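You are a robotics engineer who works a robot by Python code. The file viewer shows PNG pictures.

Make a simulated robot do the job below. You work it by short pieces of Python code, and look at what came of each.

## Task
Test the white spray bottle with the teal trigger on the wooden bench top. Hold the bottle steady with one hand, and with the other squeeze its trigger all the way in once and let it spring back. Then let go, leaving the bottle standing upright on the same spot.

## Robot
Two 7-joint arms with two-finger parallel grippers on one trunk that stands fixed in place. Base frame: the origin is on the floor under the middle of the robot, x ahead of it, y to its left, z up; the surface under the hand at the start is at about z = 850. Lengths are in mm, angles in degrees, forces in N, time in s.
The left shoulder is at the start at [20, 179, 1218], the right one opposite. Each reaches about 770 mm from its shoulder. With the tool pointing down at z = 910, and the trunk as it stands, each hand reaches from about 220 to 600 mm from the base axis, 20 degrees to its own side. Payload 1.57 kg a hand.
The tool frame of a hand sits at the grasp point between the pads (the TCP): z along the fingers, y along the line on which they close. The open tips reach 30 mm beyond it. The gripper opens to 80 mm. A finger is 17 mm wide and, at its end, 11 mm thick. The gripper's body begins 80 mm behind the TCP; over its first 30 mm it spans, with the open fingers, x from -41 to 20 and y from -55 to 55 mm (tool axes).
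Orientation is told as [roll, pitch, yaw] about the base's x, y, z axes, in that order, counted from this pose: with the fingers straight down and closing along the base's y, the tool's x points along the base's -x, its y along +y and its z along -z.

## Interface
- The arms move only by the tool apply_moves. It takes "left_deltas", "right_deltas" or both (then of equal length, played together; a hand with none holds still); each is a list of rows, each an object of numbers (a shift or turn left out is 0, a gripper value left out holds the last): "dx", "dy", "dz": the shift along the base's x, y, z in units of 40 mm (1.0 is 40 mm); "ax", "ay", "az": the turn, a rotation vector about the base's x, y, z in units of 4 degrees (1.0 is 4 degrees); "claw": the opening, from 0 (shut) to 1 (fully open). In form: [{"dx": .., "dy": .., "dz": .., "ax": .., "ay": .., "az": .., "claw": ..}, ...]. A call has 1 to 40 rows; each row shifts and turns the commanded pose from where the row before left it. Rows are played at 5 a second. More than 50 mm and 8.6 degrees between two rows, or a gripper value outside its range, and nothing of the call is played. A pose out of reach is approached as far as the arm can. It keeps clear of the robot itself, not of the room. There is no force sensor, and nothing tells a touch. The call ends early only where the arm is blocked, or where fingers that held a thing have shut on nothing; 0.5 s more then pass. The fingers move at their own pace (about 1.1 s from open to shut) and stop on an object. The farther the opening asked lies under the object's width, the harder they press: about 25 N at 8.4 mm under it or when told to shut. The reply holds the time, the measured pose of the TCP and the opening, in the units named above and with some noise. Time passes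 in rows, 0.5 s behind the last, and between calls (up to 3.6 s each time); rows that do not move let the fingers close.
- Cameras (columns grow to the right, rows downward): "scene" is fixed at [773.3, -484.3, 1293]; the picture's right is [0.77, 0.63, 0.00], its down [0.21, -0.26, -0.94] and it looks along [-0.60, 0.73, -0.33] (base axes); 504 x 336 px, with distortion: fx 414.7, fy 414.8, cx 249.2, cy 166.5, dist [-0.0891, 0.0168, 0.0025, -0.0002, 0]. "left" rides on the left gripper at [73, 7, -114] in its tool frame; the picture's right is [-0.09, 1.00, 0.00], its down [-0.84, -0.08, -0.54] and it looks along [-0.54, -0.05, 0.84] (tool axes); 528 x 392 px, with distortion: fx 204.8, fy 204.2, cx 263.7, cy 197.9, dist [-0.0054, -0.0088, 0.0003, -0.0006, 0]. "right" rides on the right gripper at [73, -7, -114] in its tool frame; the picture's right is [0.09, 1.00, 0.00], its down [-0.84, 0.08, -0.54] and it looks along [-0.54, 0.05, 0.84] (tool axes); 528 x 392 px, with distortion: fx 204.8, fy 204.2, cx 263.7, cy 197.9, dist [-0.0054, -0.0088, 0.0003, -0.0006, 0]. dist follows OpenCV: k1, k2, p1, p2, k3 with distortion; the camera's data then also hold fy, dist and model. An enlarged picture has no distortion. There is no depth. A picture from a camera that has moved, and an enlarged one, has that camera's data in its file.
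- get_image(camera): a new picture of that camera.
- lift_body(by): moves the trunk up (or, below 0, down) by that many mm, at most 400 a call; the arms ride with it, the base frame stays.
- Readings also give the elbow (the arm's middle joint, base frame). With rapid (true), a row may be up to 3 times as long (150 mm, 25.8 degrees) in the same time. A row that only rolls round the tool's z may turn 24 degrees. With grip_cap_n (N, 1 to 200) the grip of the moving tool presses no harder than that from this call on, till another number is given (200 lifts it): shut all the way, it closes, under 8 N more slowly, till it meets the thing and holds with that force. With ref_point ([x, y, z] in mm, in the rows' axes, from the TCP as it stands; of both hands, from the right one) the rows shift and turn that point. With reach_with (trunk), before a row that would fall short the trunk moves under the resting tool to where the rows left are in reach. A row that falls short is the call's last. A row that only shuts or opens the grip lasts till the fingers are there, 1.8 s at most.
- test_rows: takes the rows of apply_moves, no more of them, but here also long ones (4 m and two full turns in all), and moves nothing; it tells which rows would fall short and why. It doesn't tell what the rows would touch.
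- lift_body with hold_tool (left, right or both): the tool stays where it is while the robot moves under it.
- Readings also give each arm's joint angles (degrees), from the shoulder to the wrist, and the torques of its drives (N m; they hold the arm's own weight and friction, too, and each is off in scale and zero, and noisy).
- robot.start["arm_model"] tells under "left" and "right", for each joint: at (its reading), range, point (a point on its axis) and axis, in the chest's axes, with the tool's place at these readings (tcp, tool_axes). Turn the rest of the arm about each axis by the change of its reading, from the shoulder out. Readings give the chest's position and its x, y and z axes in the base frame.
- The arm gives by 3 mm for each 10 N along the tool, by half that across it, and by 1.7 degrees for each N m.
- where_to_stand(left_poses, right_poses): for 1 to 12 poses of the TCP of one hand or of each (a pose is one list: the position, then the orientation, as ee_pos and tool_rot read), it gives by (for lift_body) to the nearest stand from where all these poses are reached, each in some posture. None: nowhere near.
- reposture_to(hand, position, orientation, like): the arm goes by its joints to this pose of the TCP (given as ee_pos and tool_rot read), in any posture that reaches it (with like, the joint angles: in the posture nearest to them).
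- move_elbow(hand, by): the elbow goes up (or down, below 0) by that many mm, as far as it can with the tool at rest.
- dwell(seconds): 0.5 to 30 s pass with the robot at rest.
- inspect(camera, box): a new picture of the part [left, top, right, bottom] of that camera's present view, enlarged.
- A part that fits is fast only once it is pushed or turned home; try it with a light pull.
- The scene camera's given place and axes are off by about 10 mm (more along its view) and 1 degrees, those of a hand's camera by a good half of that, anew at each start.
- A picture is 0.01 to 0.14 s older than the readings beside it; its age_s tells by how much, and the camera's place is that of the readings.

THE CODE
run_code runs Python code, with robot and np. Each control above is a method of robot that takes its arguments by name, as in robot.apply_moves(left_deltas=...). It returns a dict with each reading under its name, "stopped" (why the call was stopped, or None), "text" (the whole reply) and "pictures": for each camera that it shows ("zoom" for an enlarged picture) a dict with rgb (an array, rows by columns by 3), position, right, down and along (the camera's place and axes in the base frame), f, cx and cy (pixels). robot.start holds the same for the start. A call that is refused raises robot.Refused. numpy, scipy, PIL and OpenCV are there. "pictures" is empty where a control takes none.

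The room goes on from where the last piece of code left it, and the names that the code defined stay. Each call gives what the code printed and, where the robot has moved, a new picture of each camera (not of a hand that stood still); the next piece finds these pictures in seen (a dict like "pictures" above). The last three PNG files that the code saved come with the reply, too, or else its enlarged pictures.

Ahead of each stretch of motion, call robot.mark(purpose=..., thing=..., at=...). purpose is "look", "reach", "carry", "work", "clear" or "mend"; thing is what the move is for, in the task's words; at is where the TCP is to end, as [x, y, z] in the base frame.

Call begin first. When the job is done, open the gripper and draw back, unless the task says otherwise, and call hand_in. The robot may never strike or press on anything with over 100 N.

Request:
begin()

```text
The code runs in /workdir/runs/start0.
time: 0.0
left_ee_pos: [467.8, 137.0, 1129.3]
left_tool_rot: [0.0, -0.1, 0.0]
left_gripper_width: 80.1
left_joint angles: [91.7, 30.7, -68.0, 79.7, -92.8, 112.8, -131.3]
left_joint torques: [16.71, -0.95, 7.04, 1.09, 0.16, 0.1, 0.2]
left_elbow: [281.9, 303.6, 1235.2]
right_ee_pos: [410.0, -215.8, 1104.8]
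right_tool_rot: [-0.1, 0.0, -0.1]
right_gripper_width: 79.9
right_joint angles: [91.3, 51.7, -73.0, 100.3, -85.8, 107.6, -130.6]
right_joint torques: [10.47, -0.13, 5.21, -0.21, -0.08, 0.02, -0.06]
right_elbow: [219.3, -392.9, 1228.4]
trunk travel left (down, up): [-271.0, 299.0]
chest position: [-1.3, 0.3, 1217.6]
chest axes: [[1.0, 0.0, 0.0], [0.0, 1.0, 0.0], [0.0, 0.0, 1.0]]
at 0 s; pictures: scene, right, left
```

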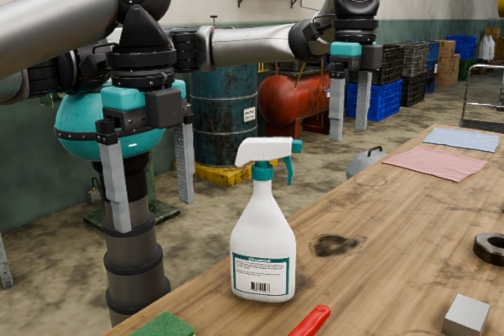

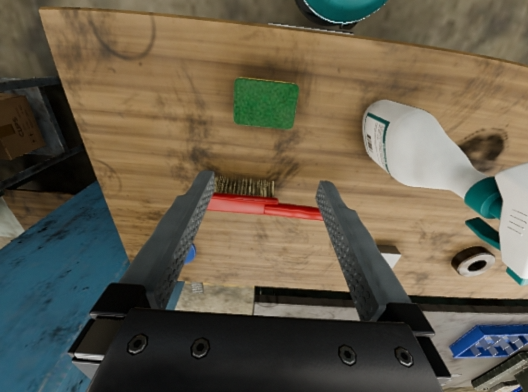

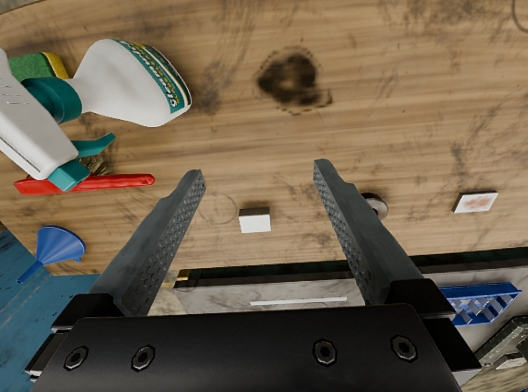

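```python
from PIL import Image
import json
S=robot.start
print(S.keys())
for k,p in S['pictures'].items():
    print(k,{a:(np.round(b,4).tolist() if a!='rgb' and not isinstance(b,str) else None) for a,b in p.items()})
print(S['arm_model'])
z1=robot.inspect(camera='scene',box=[200,120,340,320])
z2=robot.inspect(camera='left',box=[0,20,210,220])
z3=robot.inspect(camera='right',box=[340,80,528,300])
for z in (z1,z2,z3):
    p=z['pictures']['zoom']; print(p['rgb'].shape,{a:(b if a!='rgb' else None) for a,b in p.items()})
```

```text
dict_keys(['stopped', 'text', 'time', 'left_ee_pos', 'left_tool_rot', 'left_gripper_width', 'left_joint angles', 'left_joint torques', 'left_elbow', 'right_ee_pos', 'right_tool_rot', 'right_gripper_width', 'right_joint angles', 'right_joint torques', 'right_elbow', 'trunk travel left (down, up)', 'chest position', 'chest axes', 'pictures', 'arm_model'])
scene {'position': [773.3, -484.3, 1293.0], 'right': [0.7729, 0.6346, 0.0], 'down': [0.212, -0.2583, -0.9425], 'along': [-0.5981, 0.7285, -0.3342], 'f': 414.7, 'cx': 249.2, 'cy': 166.5, 'fy': 414.8, 'dist': [-0.0891, 0.0168, 0.0025, -0.0002, 0.0], 'model': None, 'age_s': 0.129, 'rgb': None}
right {'position': [336.7, -222.2, 1219.4], 'right': [-0.0905, 0.9959, 0.0006], 'down': [0.8383, 0.0758, 0.54], 'along': [0.5377, 0.0494, -0.8417], 'f': 204.8, 'cx': 263.7, 'cy': 197.9, 'fy': 204.2, 'dist': [-0.0054, -0.0088, 0.0003, -0.0006, 0.0], 'model': None, 'age_s': 0.125, 'rgb': None}
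left {'position': [396.6, 143.1, 1243.7], 'right': [0.0914, 0.9959, 0.0003], 'down': [0.838, -0.077, 0.5403], 'along': [0.5381, -0.0491, -0.8414], 'f': 204.8, 'cx': 263.7, 'cy': 197.9, 'fy': 204.2, 'dist': [-0.0054, -0.0088, 0.0003, -0.0006, 0.0], 'model': None, 'age_s': 0.128, 'rgb': None}
{'left': {'at': [91.72, 30.66, -67.96, 79.66, -92.76, 112.81, -131.26], 'range': [[-66.0, 170.0], [-23.0, 147.0], [-147.0, 147.0], [2.0, 144.0], [-164.0, 164.0], [-115.0, 115.0], [-172.0, 172.0]], 'point': [[20.0, 113.2, 0.0], [20.0, 179.2, 0.0], [95.1, 223.8, 2.3], [283.4, 305.1, 18.5], [357.3, 263.8, 50.6], [468.5, 137.1, 121.5], [468.5, 137.1, 66.5]], 'axis': [[0.0, -1.0, 0.0], [-0.03, 0.0, 0.9995], [-0.8598, -0.5099, -0.0258], [0.2191, -0.3229, -0.9207], [-0.608, 0.6929, -0.3876], [0.7517, 0.6595, -0.0001], [0.0001, 0.0, 1.0]], 'slides': [False, False, False, False, False, False, False], 'tcp': [468.4, 137.1, -88.5], 'tool_axes': [[-1.0, 0.0, 0.0001], [0.0, 1.0, 0.0], [-0.0001, 0.0, -1.0]]}, 'right': {'at': [91.32, 51.72, -72.99, 100.3, -85.81, 107.6, -130.57], 'range': [[-66.0, 170.0], [-23.0, 147.0], [-147.0, 147.0], [2.0, 144.0], [-164.0, 164.0], [-115.0, 115.0], [-172.0, 172.0]], 'point': [[20.0, -113.2, 0.0], [20.0, -179.2, 0.0], [74.1, -247.8, 1.2], [221.4, -391.0, 12.9], [295.8, -347.7, 40.9], [409.3, -215.5, 96.1], [409.3, -215.5, 41.1]], 'axis': [[0.0, -1.0, 0.0], [0.023, 0.0, -0.9997], [0.6193, -0.785, 0.0143], [-0.2516, -0.1813, 0.9507], [0.621, 0.7232, 0.3022], [-0.7587, 0.6514, 0.0002], [-0.0003, 0.0, -1.0]], 'slides': [False, False, False, False, False, False, False], 'tcp': [409.3, -215.5, -113.9], 'tool_axes': [[-1.0, 0.0014, 0.0003], [0.0014, 1.0, 0.0], [-0.0003, 0.0, -1.0]]}}
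(332, 504, 3) {'position': array([ 773.3, -484.3, 1293. ]), 'right': array([0.7729, 0.6346, 0.    ]), 'down': array([ 0.212 , -0.2583, -0.9425]), 'along': array([-0.5981,  0.7285, -0.3342]), 'f': 679.9, 'cx': 217.1, 'cy': 76.7, 'age_s': 0.129, 'rgb': None}
(393, 528, 3) {'position': array([ 396.6,  143.1, 1243.7]), 'right': array([9.140e-02, 9.959e-01, 3.000e-04]), 'down': array([ 0.838 , -0.077 ,  0.5403]), 'along': array([ 0.5381, -0.0491, -0.8414]), 'f': 367.3, 'cx': 545.1, 'cy': 351.6, 'age_s': 0.128, 'rgb': None}
(393, 528, 3) {'position': array([ 336.7, -222.2, 1219.4]), 'right': array([-9.050e-02,  9.959e-01,  6.000e-04]), 'down': array([0.8383, 0.0758, 0.54  ]), 'along': array([ 0.5377,  0.0494, -0.8417]), 'f': 343.9, 'cx': 17.4, 'cy': 211.3, 'age_s': 0.125, 'rgb': None}
at 0 s; pictures: 002_zoom.png, 003_zoom.png, 004_zoom.png
```

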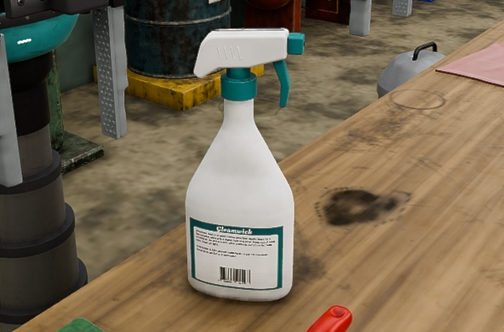

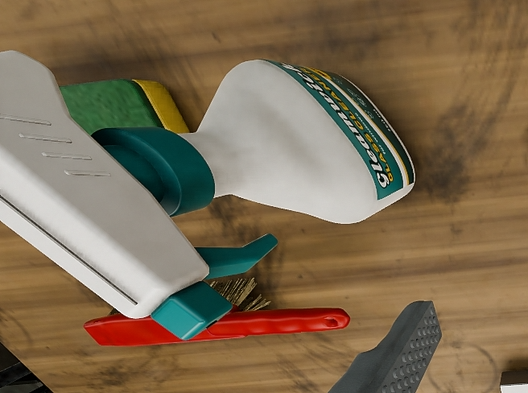

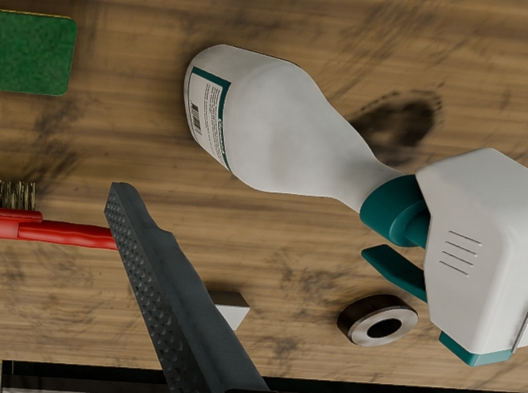

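```python
import cv2
Z={}
Z['s1']=robot.inspect(camera='scene',box=[222,130,318,194])['pictures']['zoom']
Z['s2']=robot.inspect(camera='scene',box=[190,210,340,310])['pictures']['zoom']
Z['l1']=robot.inspect(camera='left',box=[0,100,132,198])['pictures']['zoom']
Z['r1']=robot.inspect(camera='right',box=[396,190,528,288])['pictures']['zoom']
Z['s0']=z1['pictures']['zoom'];Z['l0']=z2['pictures']['zoom'];Z['r0']=z3['pictures']['zoom']
def save(p,name,s=2):
    im=Image.fromarray(p['rgb'] if isinstance(p,dict) else p); im=im.resize((im.width*s,im.height*s),Image.LANCZOS); im.save(name)
for k in ['s1','l1','r1']: save(Z[k],k+'.png'); print(k,Z[k]['f'],Z[k]['cx'],Z[k]['cy'],Z[k]['rgb'].shape)
```

```text
s1 2142.2 144.0 189.2 (332, 504, 3)
l1 747.5 1009.9 384.6 (393, 528, 3)
r1 743.2 -482.7 39.1 (393, 528, 3)
at 0 s; pictures: s1.png, l1.png, r1.png
```

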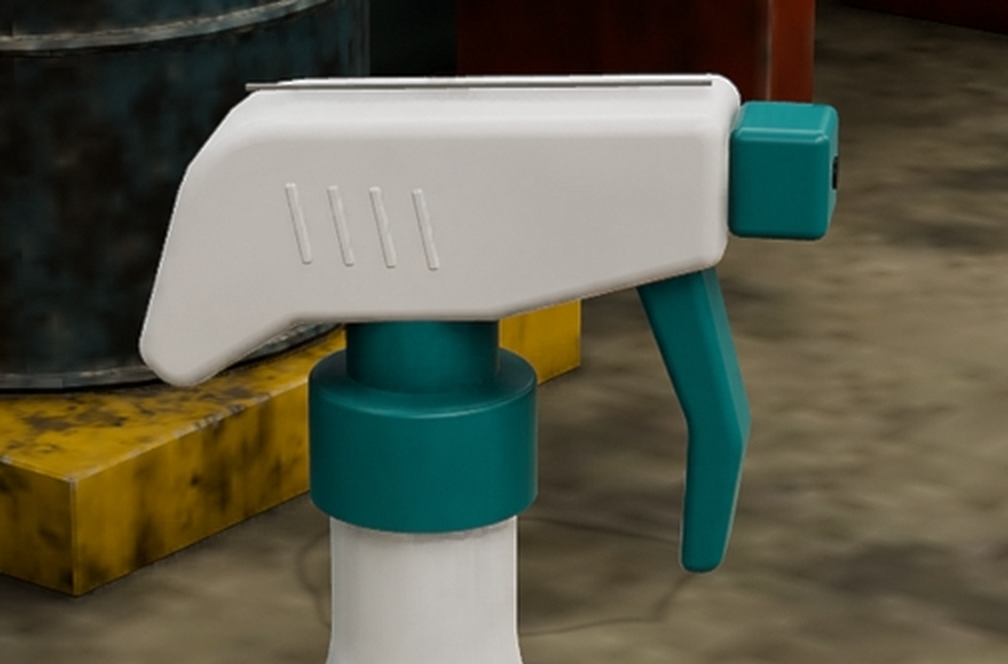

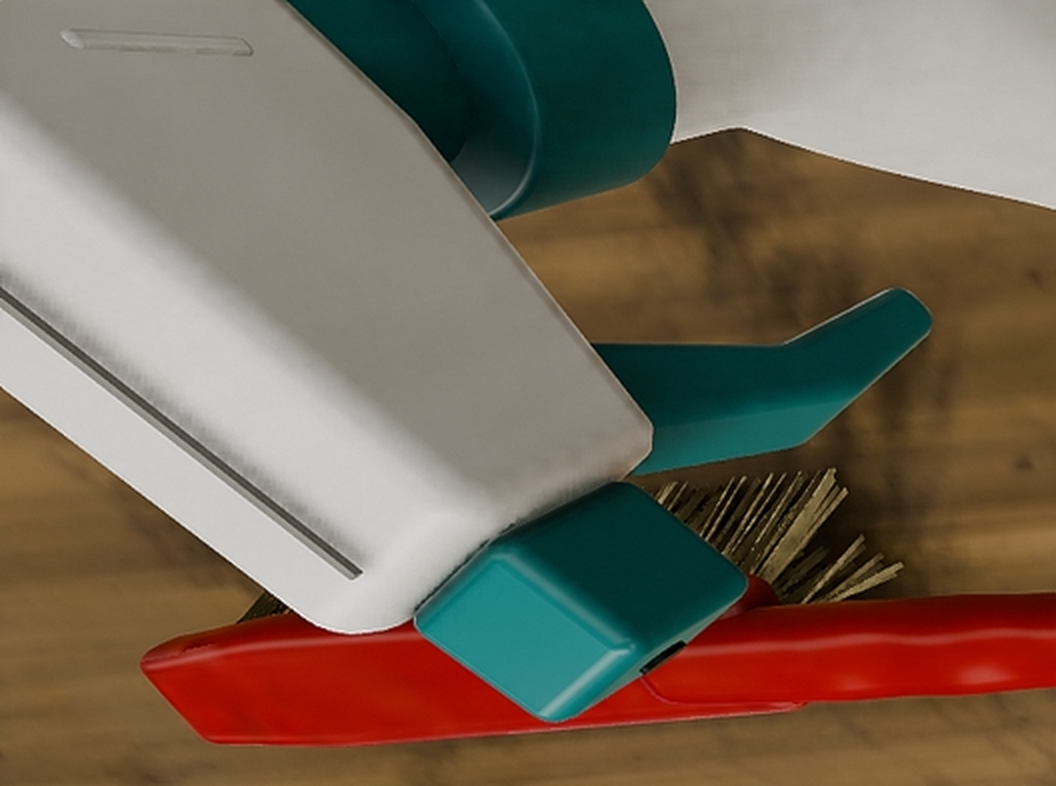

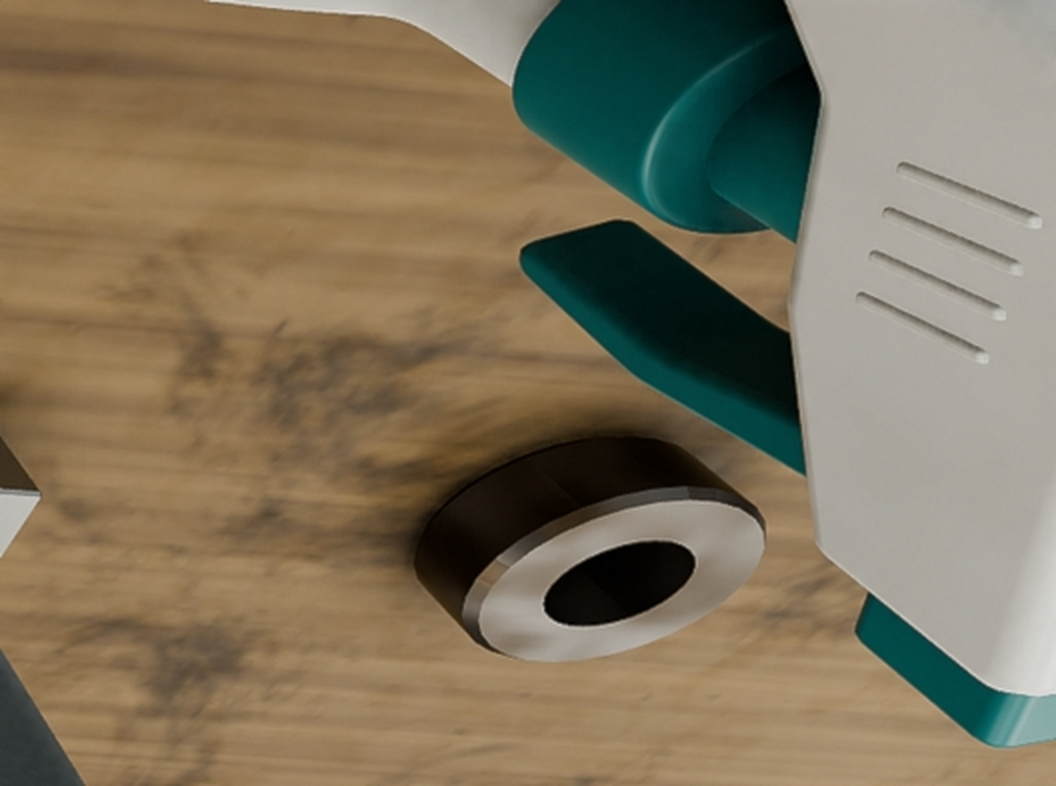

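```python
def ray(p,u,v,s=1):
    u=(u+0.5)/s-0.5; v=(v+0.5)/s-0.5
    if 'dist' in p and p['dist'] is not None:
        K=np.array([[p['f'],0,p['cx']],[0,p.get('fy',p['f']),p['cy']],[0,0,1]])
        x,y=cv2.undistortPoints(np.array([[[u,v]]],float),K,np.array(p['dist'],float))[0,0]
    else: x=(u-p['cx'])/p['f']; y=(v-p['cy'])/p['f']
    d=np.array(p['along'])+x*np.array(p['right'])+y*np.array(p['down'])
    return np.array(p['position'],float),d/np.linalg.norm(d)
def tri(*rs):
    A=np.zeros((3,3));b=np.zeros(3)
    for o,d in rs:
        M=np.eye(3)-np.outer(d,d);A+=M;b+=M@o
    X=np.linalg.solve(A,b)
    return np.round(X,1),[round(float(np.linalg.norm(np.cross(X-o,d))),1) for o,d in rs]
def onz(r,z):
    o,d=r; return o+d*(z-o[2])/d[2]
def proj(p,X,s=1):
    X=np.atleast_2d(X)-np.array(p['position']); c=np.stack([X@np.array(p[k]) for k in('right','down','along')],1)
    if 'dist' in p and p['dist'] is not None:
        K=np.array([[p['f'],0,p['cx']],[0,p.get('fy',p['f']),p['cy']],[0,0,1]])
        uv=cv2.projectPoints(c,np.zeros(3),np.zeros(3),K,np.array(p['dist'],float))[0][:,0]
    else: uv=c[:,:2]/c[:,2:]*p['f']+[p['cx'],p['cy']]
    return (uv+0.5)*s-0.5
R=lambda k,u,v,s=2: ray(Z[k],u,v,s)
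print('tip',tri(R('s1',702,568),R('l1',912,305),R('r1',572,238)))
print('groove',tri(R('s1',711,83),R('l1',358,574)))
print('noz',tri(R('s1',836,172),R('l1',665,658)))
print('rib',tri(R('s1',419,192),R('r1',983,358)),tri(R('s1',434,266),R('r1',860,297)),tri(R('s1',290,187),R('r1',1036,222)),tri(R('s1',307,260),R('r1',902,167)))
for k in ['s2','l0','r0']: save(Z[k],k+'.png')
```

```text
tip (array([ 443.9,    3.6, 1056.6]), [6.0, 8.6, 3.5])
groove (array([ 441.4,    5.9, 1130.7]), [5.9, 5.9])
noz (array([ 457.7,   12.7, 1118.3]), [6.5, 6.5])
rib (array([ 419.6,  -25.2, 1114.4]), [1.3, 1.3]) (array([ 421.5,  -24.1, 1103.4]), [1.4, 1.4]) (array([ 403.5,  -34.2, 1114.4]), [1.0, 1.0]) (array([ 405.4,  -32.9, 1103.4]), [1.2, 1.2])
at 0 s; pictures: s2.png, l0.png, r0.png
```

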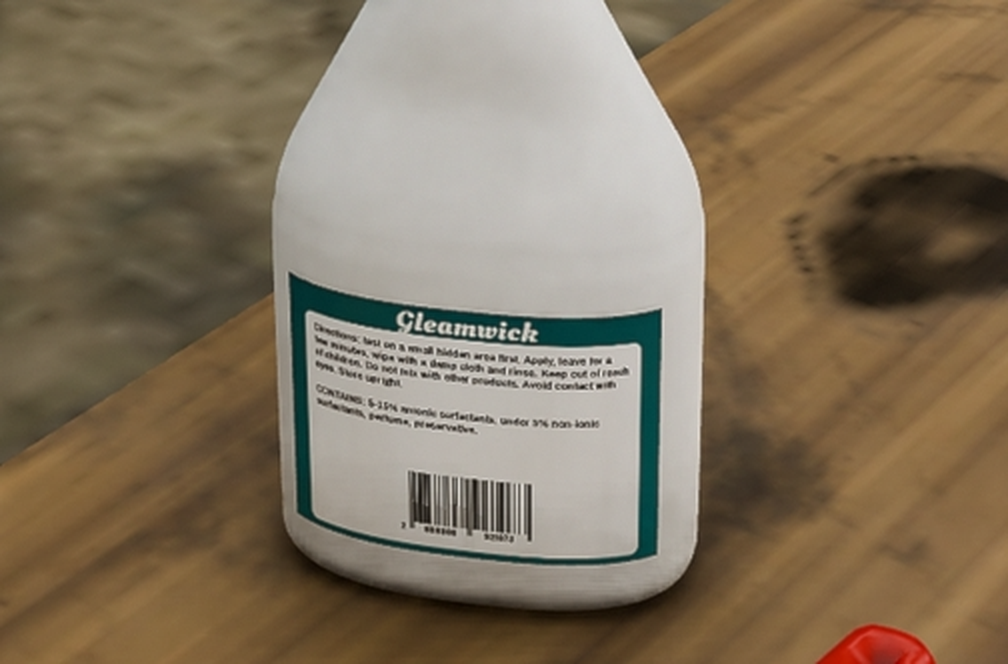

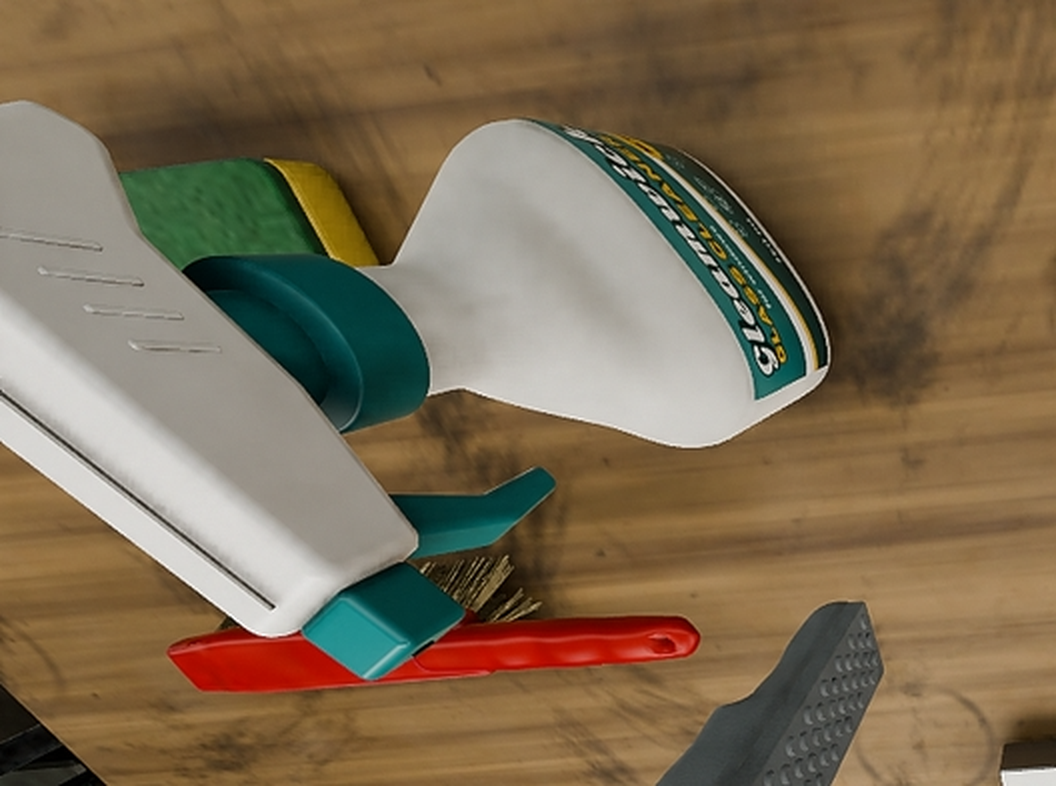

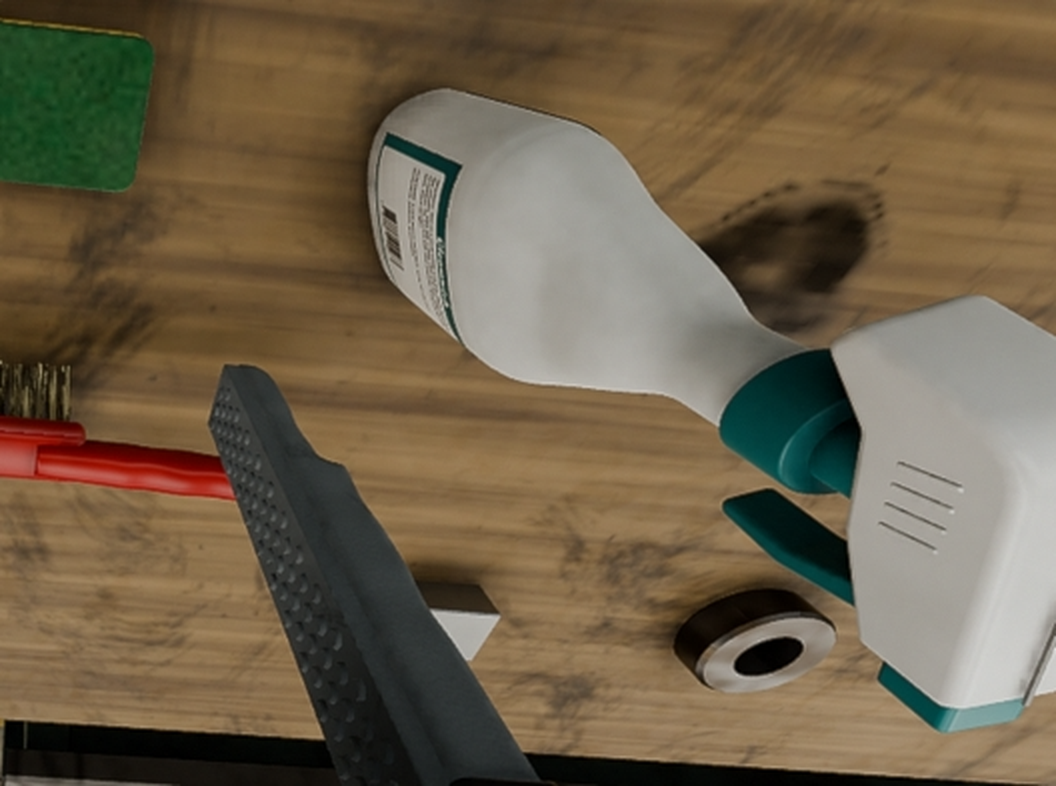

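```python
Z['sfr']=robot.inspect(camera='scene',box=[70,130,226,234])['pictures']['zoom']
Z['sfl']=robot.inspect(camera='scene',box=[290,66,410,146])['pictures']['zoom']
Z['sall']=robot.inspect(camera='scene',box=[252,168,504,336])['pictures']['zoom']
for k in ['sfr','sfl','sall']: save(Z[k],k+'.png')
```

```text
at 0 s; pictures: sfr.png, sfl.png, sall.png
```

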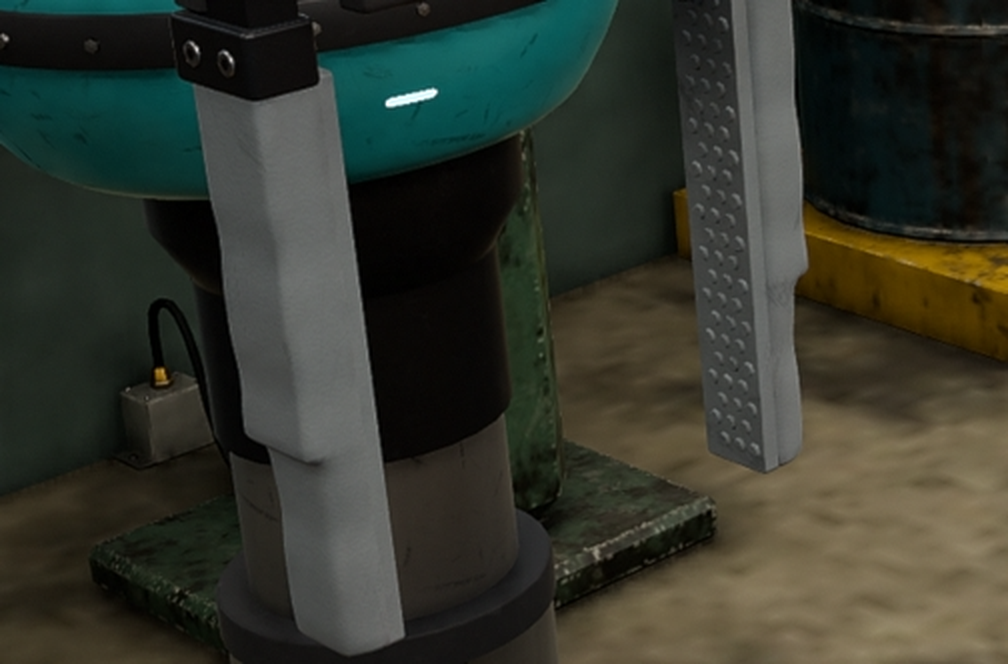

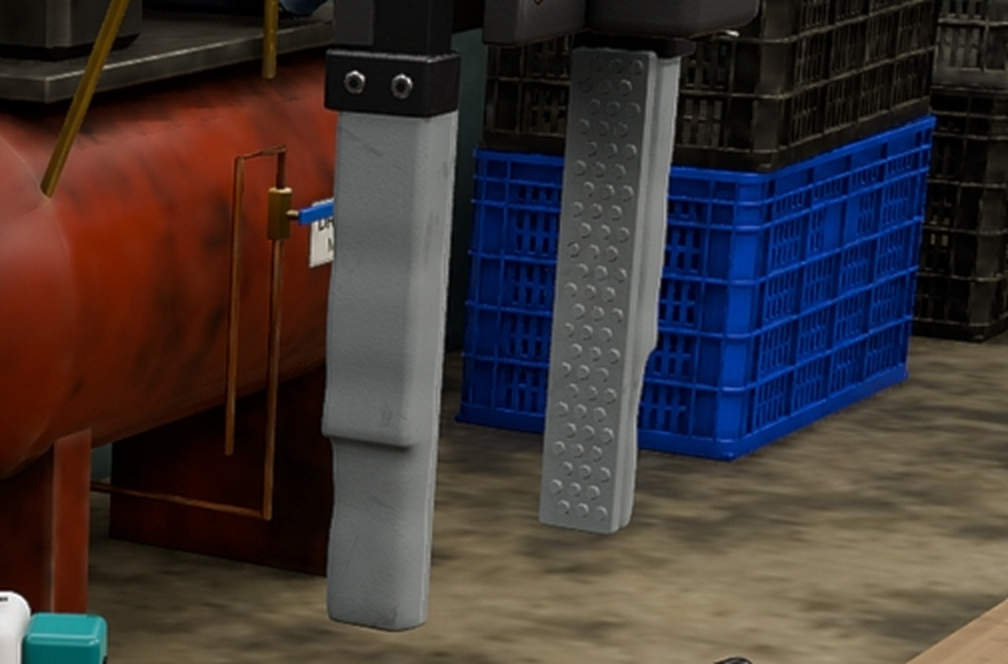

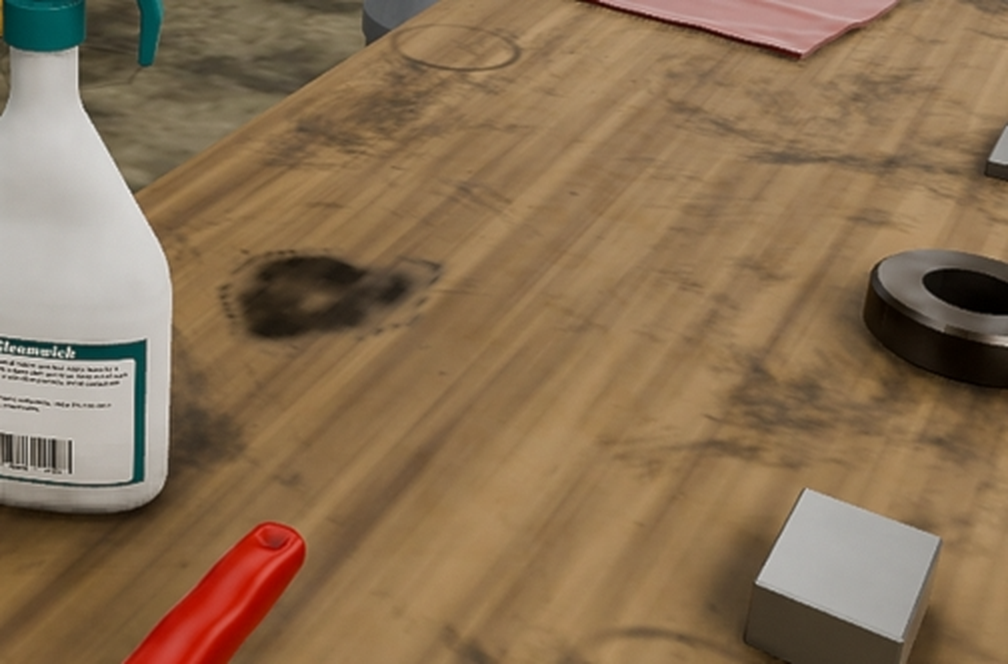

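```python
Z['lf']=robot.inspect(camera='left',box=[160,130,370,286])['pictures']['zoom']
Z['rf']=robot.inspect(camera='right',box=[160,130,370,286])['pictures']['zoom']
for k in ['lf','rf']: save(Z[k],k+'.png')
```

```text
at 0 s; pictures: lf.png, rf.png
```

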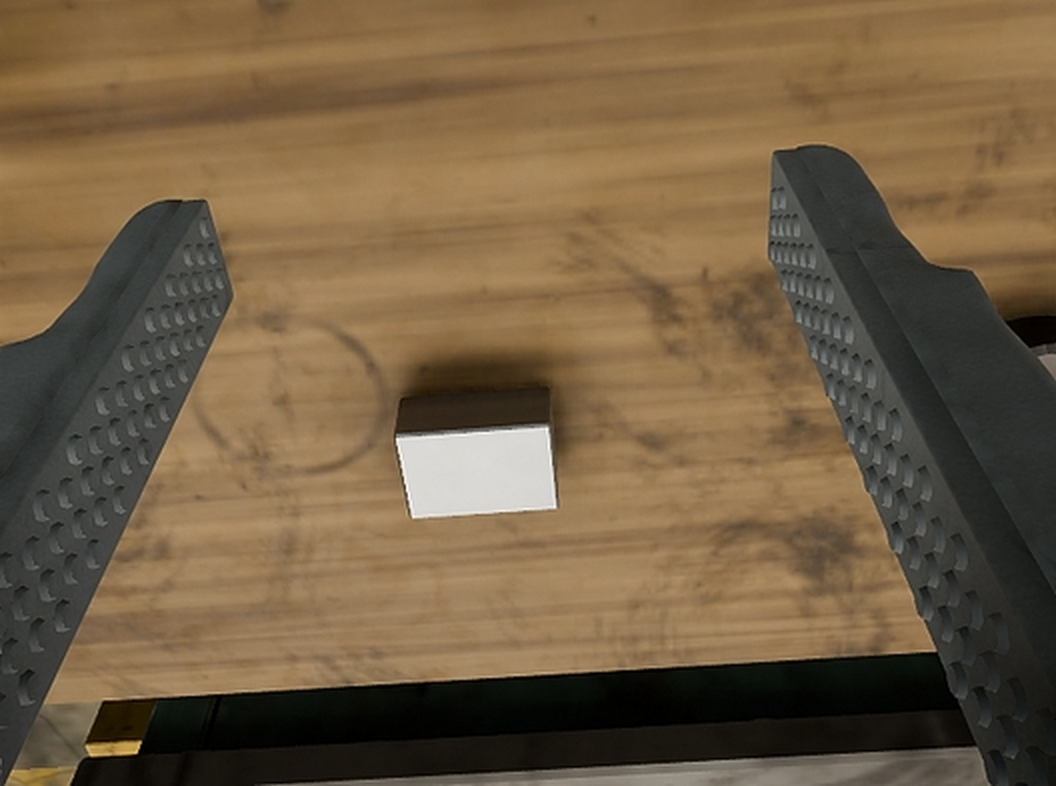

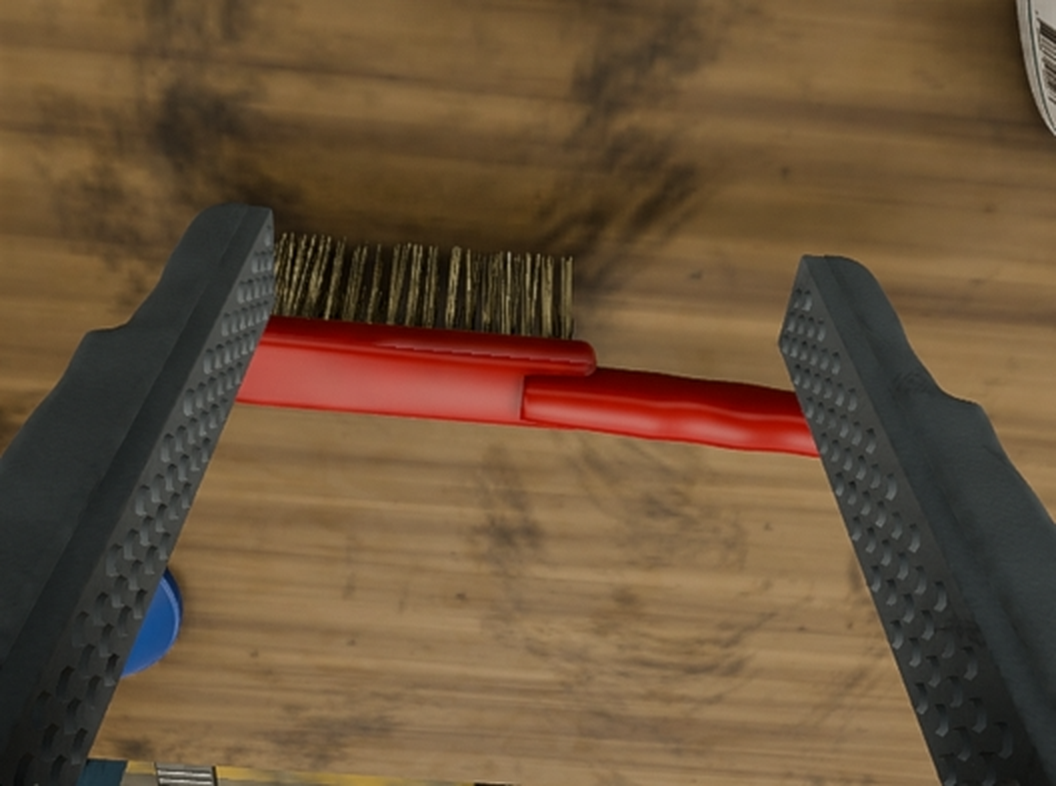

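```python
from scipy.optimize import least_squares
from scipy.spatial.transform import Rotation as Rot
Z['sraw']=S['pictures']['scene'];Z['lraw']=S['pictures']['left'];Z['rraw']=S['pictures']['right']
def corr(p,c):
    q=dict(p); M=np.stack([p['right'],p['down'],p['along']],1)
    q['position']=np.array(p['position'])+M@c[:3]
    M2=M@Rot.from_rotvec(np.radians(c[3:])).as_matrix()
    q['right'],q['down'],q['along']=M2.T; return q
TR=np.array([409.7,-215.7,1104.5]);TL=np.array([468,137,1129.3])
known=[('sfr',TR,-1,1,709,450),('sfr',TR,1,1,767,473),('sfr',TR,1,-1,404,637),
('sfl',TL,-1,1,540,522),('sfl',TL,1,1,613,533),('sfl',TL,1,-1,427,622),
('lf',TL,-1,-1,206,200),('lf',TL,1,-1,233,297),('lf',TL,-1,1,774,152),('lf',TL,1,1,768,257),
('rf',TR,-1,-1,271,209),('rf',TR,-1,1,803,256),('rf',TR,1,1,779,345)]
pts={'tip':[('s1',702,568),('l1',912,305),('r1',572,238)],
'groove':[('s1',711,83),('l1',358,574),('r0',1026,703)],'noz':[('s1',836,172),('l1',665,658)],
'r1':[('s1',419,192),('r1',983,358)],'r2':[('s1',434,266),('r1',860,297)],'r3':[('s1',290,187),('r1',1036,222)],'r4':[('s1',307,260),('r1',902,167)],
'b1':[('sall',806,489),('lf',549,424),('r0',499,615)],'b2':[('sall',940,538),('lf',557,508),('r0',470,660)],'b3':[('sall',902,643),('lf',412,518)],'b4':[('sall',755,583),('lf',396,435)],
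'b5':[('sall',744,640),('lf',400,398)],
'hole':[('sall',273,538),('l0',662,643)],'stain':[('sall',316,299),('r0',768,275),('lraw',287*2,84*2)]}
names=list(pts)
X0=np.array([tri(*[R(*o) for o in pts[n]])[0] for n in names])
ci={'s':0,'l':1,'r':2}
def res(x,show=False):
    C=x[:18].reshape(3,6); hw,tz,hy=x[18:21]; X=x[21:].reshape(-1,3); r=[]
    for k,T,sx,sy,u,v in known:
        e=proj(corr(Z[k],C[ci[k[0]]]),T+[sx*hw,sy*hy,-tz],2)[0]-[u,v]; r+=list(e/3)
        if show: print(k,e.round(1))
    for n,P in zip(names,X):
        for k,u,v in pts[n]:
            e=proj(corr(Z[k],C[ci[k[0]]]),P,2)[0]-[u,v]; r+=list(e/(8 if n in('tip','stain') else 2.5))
            if show: print(n,k,e.round(1),P.round(1))
    r+=list(C[0]/[8,8,14,1,1,1])+list(C[1]/[4,4,6,.6,.6,.6])+list(C[2]/[4,4,6,.6,.6,.6])+[(hw-8.5)/.7,(tz-30)/1,(hy-40)/.5]
    return np.array(r)
sol=least_squares(res,np.r_[np.zeros(18),8.5,30,40,X0.ravel()])
res(sol.x,True); C=sol.x[:18].reshape(3,6); print(C.round(2),sol.x[18:21],sol.cost)
```

```text
sfr [-0.5  0.4]
sfr [-0.9 -0.4]
sfr [0.8 0. ]
sfl [-0.2 -0.4]
sfl [-0.6  0.4]
sfl [-0.8  0.3]
lf [ 1.  -0.5]
lf [1.3 0.8]
lf [-1.   0.8]
lf [ 0.1 -0.8]
rf [-0.1 -0.7]
rf [0.3 0.1]
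rf [-0.5  1.1]
tip s1 [ 3.  -3.5] [ 441.6    4.2 1047.7]
tip l1 [-1.5  7.9] [ 441.6    4.2 1047.7]
tip r1 [  0.7 -11.8] [ 441.6    4.2 1047.7]
groove s1 [0.8 0. ] [ 442.8    2.4 1120.8]
groove l1 [-0.2 -0.4] [ 442.8    2.4 1120.8]
groove r0 [-0.3  0.3] [ 442.8    2.4 1120.8]
noz s1 [0.4 0.1] [ 458.2   10.6 1108.6]
noz l1 [-0.1 -0.2] [ 458.2   10.6 1108.6]
r1 s1 [ 0.2 -0.6] [ 414.1  -26.8 1107.1]
r1 r1 [-0.2 -0.3] [ 414.1  -26.8 1107.1]
r2 s1 [-0.6  1.4] [ 415.9  -26.  1096.1]
r2 r1 [0.5 0.7] [ 415.9  -26.  1096.1]
r3 s1 [ 0.6 -1.6] [ 398.1  -35.5 1107.2]
r3 r1 [-0.5 -0.7] [ 398.1  -35.5 1107.2]
r4 s1 [-0.5  1. ] [ 399.9  -34.5 1096.2]
r4 r1 [0.4 0.5] [ 399.9  -34.5 1096.2]
b1 sall [-0.6  0.5] [674.6 135.7 877.1]
b1 lf [0.4 0.5] [674.6 135.7 877.1]
b1 r0 [0.2 0.4] [674.6 135.7 877.1]
b2 sall [ 0.3 -0.2] [722.5 135.6 877.6]
b2 lf [-0.3 -0.7] [722.5 135.6 877.6]
b2 r0 [0.  0.5] [722.5 135.6 877.6]
b3 sall [ 0.6 -0.4] [723.5  67.3 876.5]
b3 lf [-0.5 -0.9] [723.5  67.3 876.5]
b4 sall [ 0.5 -0.2] [674.6  67.4 876.4]
b4 lf [-0.3 -0.5] [674.6  67.4 876.4]
b5 sall [-0.4  0.2] [674.2  67.  849.8]
b5 lf [0.3 0.5] [674.2  67.  849.8]
hole sall [-0.9  0. ] [549.3 -72.8 922.5]
hole l0 [0.8 0.9] [549.3 -72.8 922.5]
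stain sall [-0.4 -2. ] [427.2 184.9 851.6]
stain r0 [-2.1 -0.2] [427.2 184.9 851.6]
stain lraw [ 2.  -0.2] [427.2 184.9 851.6]
[[ 3.14  1.7  15.17 -0.48 -0.86  0.89]
 [ 4.34 -0.59  8.49  0.02  0.14 -0.14]
 [-1.9  -6.03  0.63  0.18 -0.13 -0.49]] [ 8.2906846  29.51240922 40.81245257] 10.222445144951504
at 0 s; pictures: none, as the robot has not moved
```

```python
ZC={k:corr(p,C[ci[k[0]]]) for k,p in Z.items()}
RC=lambda k,u,v,s=2: ray(ZC[k],u,v,s)
# heading from groove in left cam
g2=onz(RC('l0',0,392),1120.8);g1=onz(RC('l0',273,606),1120.8);print(g1,g2,np.degrees(np.arctan2(*(g1-g2)[[1,0]])))
g3=onz(RC('s1',247,87),1120.8);print(g3,np.degrees(np.arctan2(*(g1-g3)[[1,0]])))
th=np.radians(28.3); U=np.array([np.cos(th),np.sin(th),0]); V=np.array([-np.sin(th),np.cos(th),0]); G=np.array([442.8,2.4,0])
def onpl(r,off=0):
    o,d=r; return o+d*((G+off*V-o)@V)/(d@V)
a=onpl(RC('s1',310,440));b=onpl(RC('s1',537,440));O=(a+b)/2;O[2]=0;print('axis',O,np.linalg.norm(a-b))
def uz(k,u,v,off=0):
    P=onpl(RC(k,u,v),off)-O; return round(P@U,1),round(P[2],1)
for n,(u,v,off) in dict(colTL=(309,378,0),colBL=(311,495,0),colTR=(537,378,0),colBR=(537,495,0),neckL=(331,560,0),neckR=(518,560,0),neckBL=(330,635,0),stemL=(347,340,0),stemR=(498,340,0),
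  tail=(140,345,-12),tailb=(185,386,-12),tail2=(295,322,-14),back=(190,165,0),headF=(722,262,-12),
  trTopB=(637,288,-7),trTopF=(703,272,-7),trKneeB=(688,425,-7),trKneeF=(741,430,-7),trKneeF2=(750,415,7),tipB=(681,565,-7),tipF=(718,570,-7),nozb=(820,238,-9)).items(): print(n,uz('s1',u,v,off))
for n,(u,v) in dict(shL=(273,200),shR=(705,215),bL=(283,520),bR=(697,555),uL=(362,0),uR=(605,0)).items(): print(n,uz('s2',u,v))
for n,o in dict(labTL=[('s2',289,272),('r0',463,166)],labBL=[('s2',297,515),('r0',386,133)],labTR=[('s2',662,309),('r0',459,342)],bar=[('s2',409,471),('r0',394,207)],bar2=[('s2',531,485),('r0',402,268)]).items():
    P,e=tri(*[RC(*q) for q in o]); print(n,(P-O)@U,(P-O)@V,P[2],e)
```

```text
[ 442.54842027    2.43217201 1120.8       ] [ 406.63125254  -13.82537214 1120.8       ] 24.353406107750633
[ 391.94449409  -37.15571007 1120.8       ] 38.03637453627808
axis [406.62412831 -17.07869999   0.        ] 33.42177387286877
colTL (np.float64(-16.7), np.float64(1074.2))
colBL (np.float64(-16.7), np.float64(1055.9))
colTR (np.float64(16.7), np.float64(1076.0))
colBR (np.float64(16.7), np.float64(1058.0))
neckL (np.float64(-13.9), np.float64(1045.8))
neckR (np.float64(13.9), np.float64(1047.6))
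neckBL (np.float64(-14.2), np.float64(1033.8))
stemL (np.float64(-11.0), np.float64(1080.3))
stemR (np.float64(11.1), np.float64(1081.4))
tail (np.float64(-38.7), np.float64(1082.3))
tailb (np.float64(-32.3), np.float64(1076.4))
tail2 (np.float64(-15.6), np.float64(1087.7))
back (np.float64(-33.4), np.float64(1105.7))
headF (np.float64(44.2), np.float64(1098.8))
trTopB (np.float64(31.8), np.float64(1092.7))
trTopF (np.float64(41.0), np.float64(1095.5))
trKneeB (np.float64(39.2), np.float64(1072.7))
trKneeF (np.float64(46.7), np.float64(1072.3))
trKneeF2 (np.float64(46.6), np.float64(1069.4))
tipB (np.float64(38.5), np.float64(1051.3))
tipF (np.float64(43.8), np.float64(1050.8))
nozb (np.float64(57.3), np.float64(1101.9))
shL (np.float64(-54.4), np.float64(944.0))
shR (np.float64(52.8), np.float64(950.4))
bL (np.float64(-55.2), np.float64(849.0))
bR (np.float64(52.6), np.float64(852.4))
uL (np.float64(-30.3), np.float64(1001.0))
uR (np.float64(28.3), np.float64(1005.6))
labTL -45.74786208718651 -18.890636922149156 935.9 [0.2, 0.2]
labBL -45.97813628525159 -19.107371307297186 865.8 [0.3, 0.3]
labTR 41.445891265199656 -20.63688327454072 931.5 [5.2, 5.2]
bar -16.671897080484463 -26.482623416409893 886.6 [1.3, 1.3]
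bar2 14.25297299011103 -27.687783620195134 887.8 [0.6, 0.6]
at 0 s; pictures: none, as the robot has not moved
```

```python
def plane(k,a,b):
    o,d=RC(k,*a);_,e=RC(k,*b);n=np.cross(d,e);return n/np.linalg.norm(n)
n1=plane('l0',(0,392),(273,606));n2=plane('s1',(247,87),(711,83));n3=plane('r0',(1026,703),(1055,625))
for a,b in((n1,n2),(n1,n3)):
    d=np.cross(a,b);d/=np.linalg.norm(d)*np.sign(d[0]);print(d,np.degrees(np.arctan2(d[1],d[0])))
for k,a,b,z in [('l0',(100,247),(219,349),1096.1),('r1',(902,167),(860,297),1096.1),('r1',(1036,222),(983,358),1107.1),('s2',(289,272),(662,309),935.9),('s2',(297,515),(657,554),865.8)]:
    A=onz(RC(k,*a),z);B=onz(RC(k,*b),z);print(k,A.round(1),B.round(1),np.degrees(np.arctan2(*(B-A)[[1,0]])),((A+B)/2-O)@U,((A+B)/2-O)@V)
R0=np.diag([-1.,1,-1])
def rpy2M(r): return Rot.from_euler('xyz',r,degrees=True).as_matrix()@R0
def M2rpy(M): return Rot.from_matrix(M@R0.T).as_euler('xyz',degrees=True)
def frame(z,y):
    z=z/np.linalg.norm(z);return np.stack([np.cross(y,z),y,z],1)
W=np.array([0,0,1.])
AM=S['arm_model']
def fk(h,q,chest=np.array([-1.3,.3,1217.6])):
    m=AM[h];Rm=np.eye(3);t=np.zeros(3);P=[]
    for i in range(7):
        p=np.array(m['point'][i]);a=np.array(m['axis'][i]);P.append(Rm@p+t+chest)
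        Ri=Rot.from_rotvec(a/np.linalg.norm(a)*np.radians(q[i]-m['at'][i])).as_matrix()
        t=t+Rm@(p-Ri@p);Rm=Rm@Ri
    return Rm@np.array(m['tcp'])+t+chest,Rm@np.array(m['tool_axes']).T,np.array(P)
def ik(h,p,M,q0,chest=np.array([-1.3,.3,1217.6])):
    rg=np.array(AM[h]['range'])
    def f(q):
        a,B,_=fk(h,q,chest);return np.r_[a-p,np.degrees(Rot.from_matrix(B@M.T).as_rotvec())*3,(q-q0)*0.02]
    s=least_squares(f,np.clip(q0,rg[:,0]+1.1,rg[:,1]-1.1),bounds=(rg[:,0]+1,rg[:,1]-1));return s.x,np.linalg.norm(s.fun[:6])
from scipy.spatial.transform import Slerp
def track(h,p1,M1,n=15):
    q=np.array(AM[h]['at']);p0,M0,_=fk(h,q);sl=Slerp([0,1],Rot.from_matrix([M0,M1]));em=0
    for t in np.linspace(0,1,n)[1:]:
        q,e=ik(h,p0+(p1-p0)*t,sl(t).as_matrix(),q);em=max(em,e)
    return q.round(0),round(e,1),round(em,1),fk(h,q)[2][[3,5]].round(0).tolist()
for pd in (20,30,40,50):
    M=frame(U*np.cos(np.radians(pd))-W*np.sin(np.radians(pd)),V);p=O-5*U+915*W
    print('R',pd,M2rpy(M).round(1),track('right',p,M),track('right',p-100*M[:,2],M))
for pd in (0,10):
  for sg in (1,-1):
    M=frame(-V*np.cos(np.radians(pd))-W*np.sin(np.radians(pd)),sg*U);p=O+15*U+1055*W
    print('L',pd,sg,track('left',p,M),track('left',p-70*M[:,2],M))
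```

```text
[0.88202349 0.46864689 0.04903736] 27.983117458968472
[0.87323962 0.48330471 0.0622023 ] 28.96284951129455
l0 [ 389.   -12.7 1096.1] [ 404.7   -4.4 1096.1] 27.762480704087036 -4.585377087732972 12.116278222888011
r1 [ 399.9  -34.5 1096.1] [ 415.8  -26.1 1096.1] 27.808838369292317 -5.180038525107097 -12.236838187415668
r1 [ 398.2  -35.2 1107.1] [ 414.1  -26.8 1107.1] 27.89738751242954 -7.0050959047990435 -12.039167005791185
s2 [375.3 -55.6 935.9] [455.6 -13.4 935.9] 27.72385561747051 -0.5167369477011525 -19.50091407678923
s2 [375.2 -56.  865.8] [454.7 -12.7 865.8] 28.578047562561775 -0.8560329954268717 -19.136302968078702
R 20 [ -0.  -70.   28.3] (array([  -3.,   26.,  -29.,  122., -163.,   36., -171.]), np.float64(21.2), np.float64(21.2), [[28.0, -293.0, 949.0], [245.0, -138.0, 991.0]]) (array([ -24.,   33.,  -17.,  142., -163.,   37., -171.]), np.float64(18.8), np.float64(29.5), [[-58.0, -331.0, 980.0], [160.0, -179.0, 1027.0]])
R 30 [  0.  -60.   28.3] (array([   1.,   23.,  -28.,  125., -163.,   54., -171.]), np.float64(16.2), np.float64(16.2), [[48.0, -279.0, 944.0], [255.0, -125.0, 1023.0]]) (array([ -15.,   29.,  -20.,  143., -163.,   55., -171.]), np.float64(20.8), np.float64(29.0), [[-22.0, -311.0, 960.0], [183.0, -162.0, 1054.0]])
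R 40 [ -0.  -50.   28.3] (array([  28.,   38.,  -56.,  125., -163.,   65., -140.]), np.float64(9.3), np.float64(9.3), [[147.0, -338.0, 1008.0], [270.0, -102.0, 1057.0]]) (array([  28.,   48.,  -54.,  143., -159.,   73., -134.]), np.float64(22.8), np.float64(22.8), [[134.0, -380.0, 1039.0], [219.0, -133.0, 1110.0]])
R 50 [  0.  -40.   28.3] (array([  61.,   41.,  -89.,  124., -154.,   66., -117.]), np.float64(0.0), np.float64(0.0), [[228.0, -347.0, 1101.0], [283.0, -83.0, 1076.0]]) (array([  65.,   49.,  -82.,  143., -143.,   78., -115.]), np.float64(4.0), np.float64(4.0), [[212.0, -382.0, 1133.0], [232.0, -113.0, 1153.0]])
L 0 1 (array([  46.,   53.,  -70.,  117., -141.,   -4., -159.]), np.float64(0.0), np.float64(0.0), [[167.0, 395.0, 1086.0], [320.0, 175.0, 1055.0]]) (array([  49.,   68.,  -79.,  123., -137.,  -15., -161.]), np.float64(0.0), np.float64(0.0), [[125.0, 438.0, 1133.0], [287.0, 237.0, 1055.0]])
L 0 -1 (array([ 33.,  49., -54., 117., -69.,   8., -56.]), np.float64(0.0), np.float64(0.0), [[147.0, 382.0, 1050.0], [320.0, 175.0, 1055.0]]) (array([ 15.,  58., -37., 123., -45.,  15., -81.]), np.float64(0.0), np.float64(0.0), [[86.0, 417.0, 1060.0], [287.0, 237.0, 1055.0]])
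L 10 1 (array([  53.,   54.,  -73.,  120., -124.,    9., -171.]), np.float64(0.0), np.float64(0.0), [[177.0, 400.0, 1109.0], [322.0, 172.0, 1092.0]]) (array([  75.,   70.,  -99.,  128., -123.,   -5., -166.]), np.float64(0.0), np.float64(0.1), [[139.0, 444.0, 1181.0], [289.0, 233.0, 1104.0]])
L 10 -1 (array([  31.,   46.,  -45.,  120., -107.,   25.,  -17.]), np.float64(0.0), np.float64(0.0), [[149.0, 374.0, 1042.0], [322.0, 172.0, 1091.0]]) (array([ 39.,  67., -58., 128., -76.,  10., -38.]), np.float64(0.0), np.float64(0.0), [[115.0, 439.0, 1123.0], [289.0, 233.0, 1104.0]])
at 0 s; pictures: none, as the robot has not moved
```

```python
th=np.radians(28.0); U=np.array([np.cos(th),np.sin(th),0]); V=np.array([-np.sin(th),np.cos(th),0])
O=np.array([406.5,-17.1,0])
B=lambda u,v,z:O+u*U+v*V+z*W
toB=lambda P:np.array([(P-O)@U,(P-O)@V,np.asarray(P)@W]).T
from scipy.interpolate import PchipInterpolator, CubicSpline
def path(ps,Ms,step=28,astep=5.5,n=None):
    ps=np.array(ps,float);rv=np.array([Rot.from_matrix(M@Ms[0].T).as_rotvec() for M in Ms])
    d=[max(np.linalg.norm(ps[i+1]-ps[i])/step,np.degrees(Rot.from_matrix(Ms[i+1]@Ms[i].T).magnitude())/astep) for i in range(len(ps)-1)]
    s=np.r_[0,np.cumsum(d)];n=n or int(np.ceil(s[-1]*1.25))
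    t=np.linspace(0,1,n+1);t=(0.5*t+0.5*(3*t**2-2*t**3))*s[-1]
    P=PchipInterpolator(s,toB(ps))(t);P=np.array([B(*p) for p in P]);Q=[Rot.from_rotvec(r).as_matrix()@Ms[0] for r in PchipInterpolator(s,rv)(t)]
    return P,Q
def rows(P,Q,claw=None):
    out=[]
    for i in range(1,len(P)):
        d=(P[i]-P[i-1])/40;a=np.degrees(Rot.from_matrix(Q[i]@Q[i-1].T).as_rotvec())/4
        r=dict(zip(['dx','dy','dz','ax','ay','az'],map(float,np.r_[d,a])))
        if claw is not None:r['claw']=claw
        out.append(r)
    return out
def MR(pd,yaw=0): return Rot.from_euler('z',yaw,degrees=True).as_matrix()@frame(U*np.cos(np.radians(pd))-W*np.sin(np.radians(pd)),V)
def ML(pd): return frame(-V*np.cos(np.radians(pd))-W*np.sin(np.radians(pd)),U)
pR=np.array(S['right_ee_pos']);mR=rpy2M(S['right_tool_rot']);pL=np.array(S['left_ee_pos']);mL=rpy2M(S['left_tool_rot'])
print(toB(pR),toB(pL))
for pd in (30,35,40,45):
    P,Q=path([pR,B(-100,-60,965),B(-75,-3,925),B(-16,0,910)],[mR,MR(pd+8),MR(pd),MR(pd)])
    print(pd,len(P),robot.test_rows(right_deltas=rows(P,Q))['text'])
P,Q=path([pL,B(15,80,1055)],[mL,ML(0)]);print(len(P),robot.test_rows(left_deltas=rows(P,Q))['text'])
P,Q=path([pL,B(15,80,1055),B(15,10,1055)],[mL,ML(0),ML(0)]);print(len(P),robot.test_rows(left_deltas=rows(P,Q))['text'])
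```

```text
[ -90.19368295 -177.08483717 1104.8       ] [ 126.47025527  107.28361726 1129.3       ]
30 21 right hand would fall short: row 11, 12, 13, 14 (row 11: joint 4 at its end (1 is at the shoulder); short by 8.0 mm and 2.0 degrees; another posture of the arm reaches the last pose; with reach_with the robot looks for a place from which the rows are in reach)
35 20 right hand would fall short: row 11, 12, 13 (row 11: joint 4 at its end (1 is at the shoulder); short by 9.0 mm and 2.0 degrees; another posture of the arm reaches the last pose; with reach_with the robot looks for a place from which the rows are in reach)
40 19 right hand would fall short: row 11, 12 (row 11: joint 4 at its end (1 is at the shoulder); short by 8.0 mm and 1.0 degrees; another posture of the arm reaches the last pose; with reach_with the robot looks for a place from which the rows are in reach)
45 18 right hand would fall short: row 13 (row 13: joint 4, 5 at its end (1 is at the shoulder); short by 9.0 mm and 1.0 degrees; another posture of the arm reaches the last pose; with reach_with the robot looks for a place from which the rows are in reach)
25 every row is in reach
29 every row is in reach
at 0 s; pictures: scene
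```

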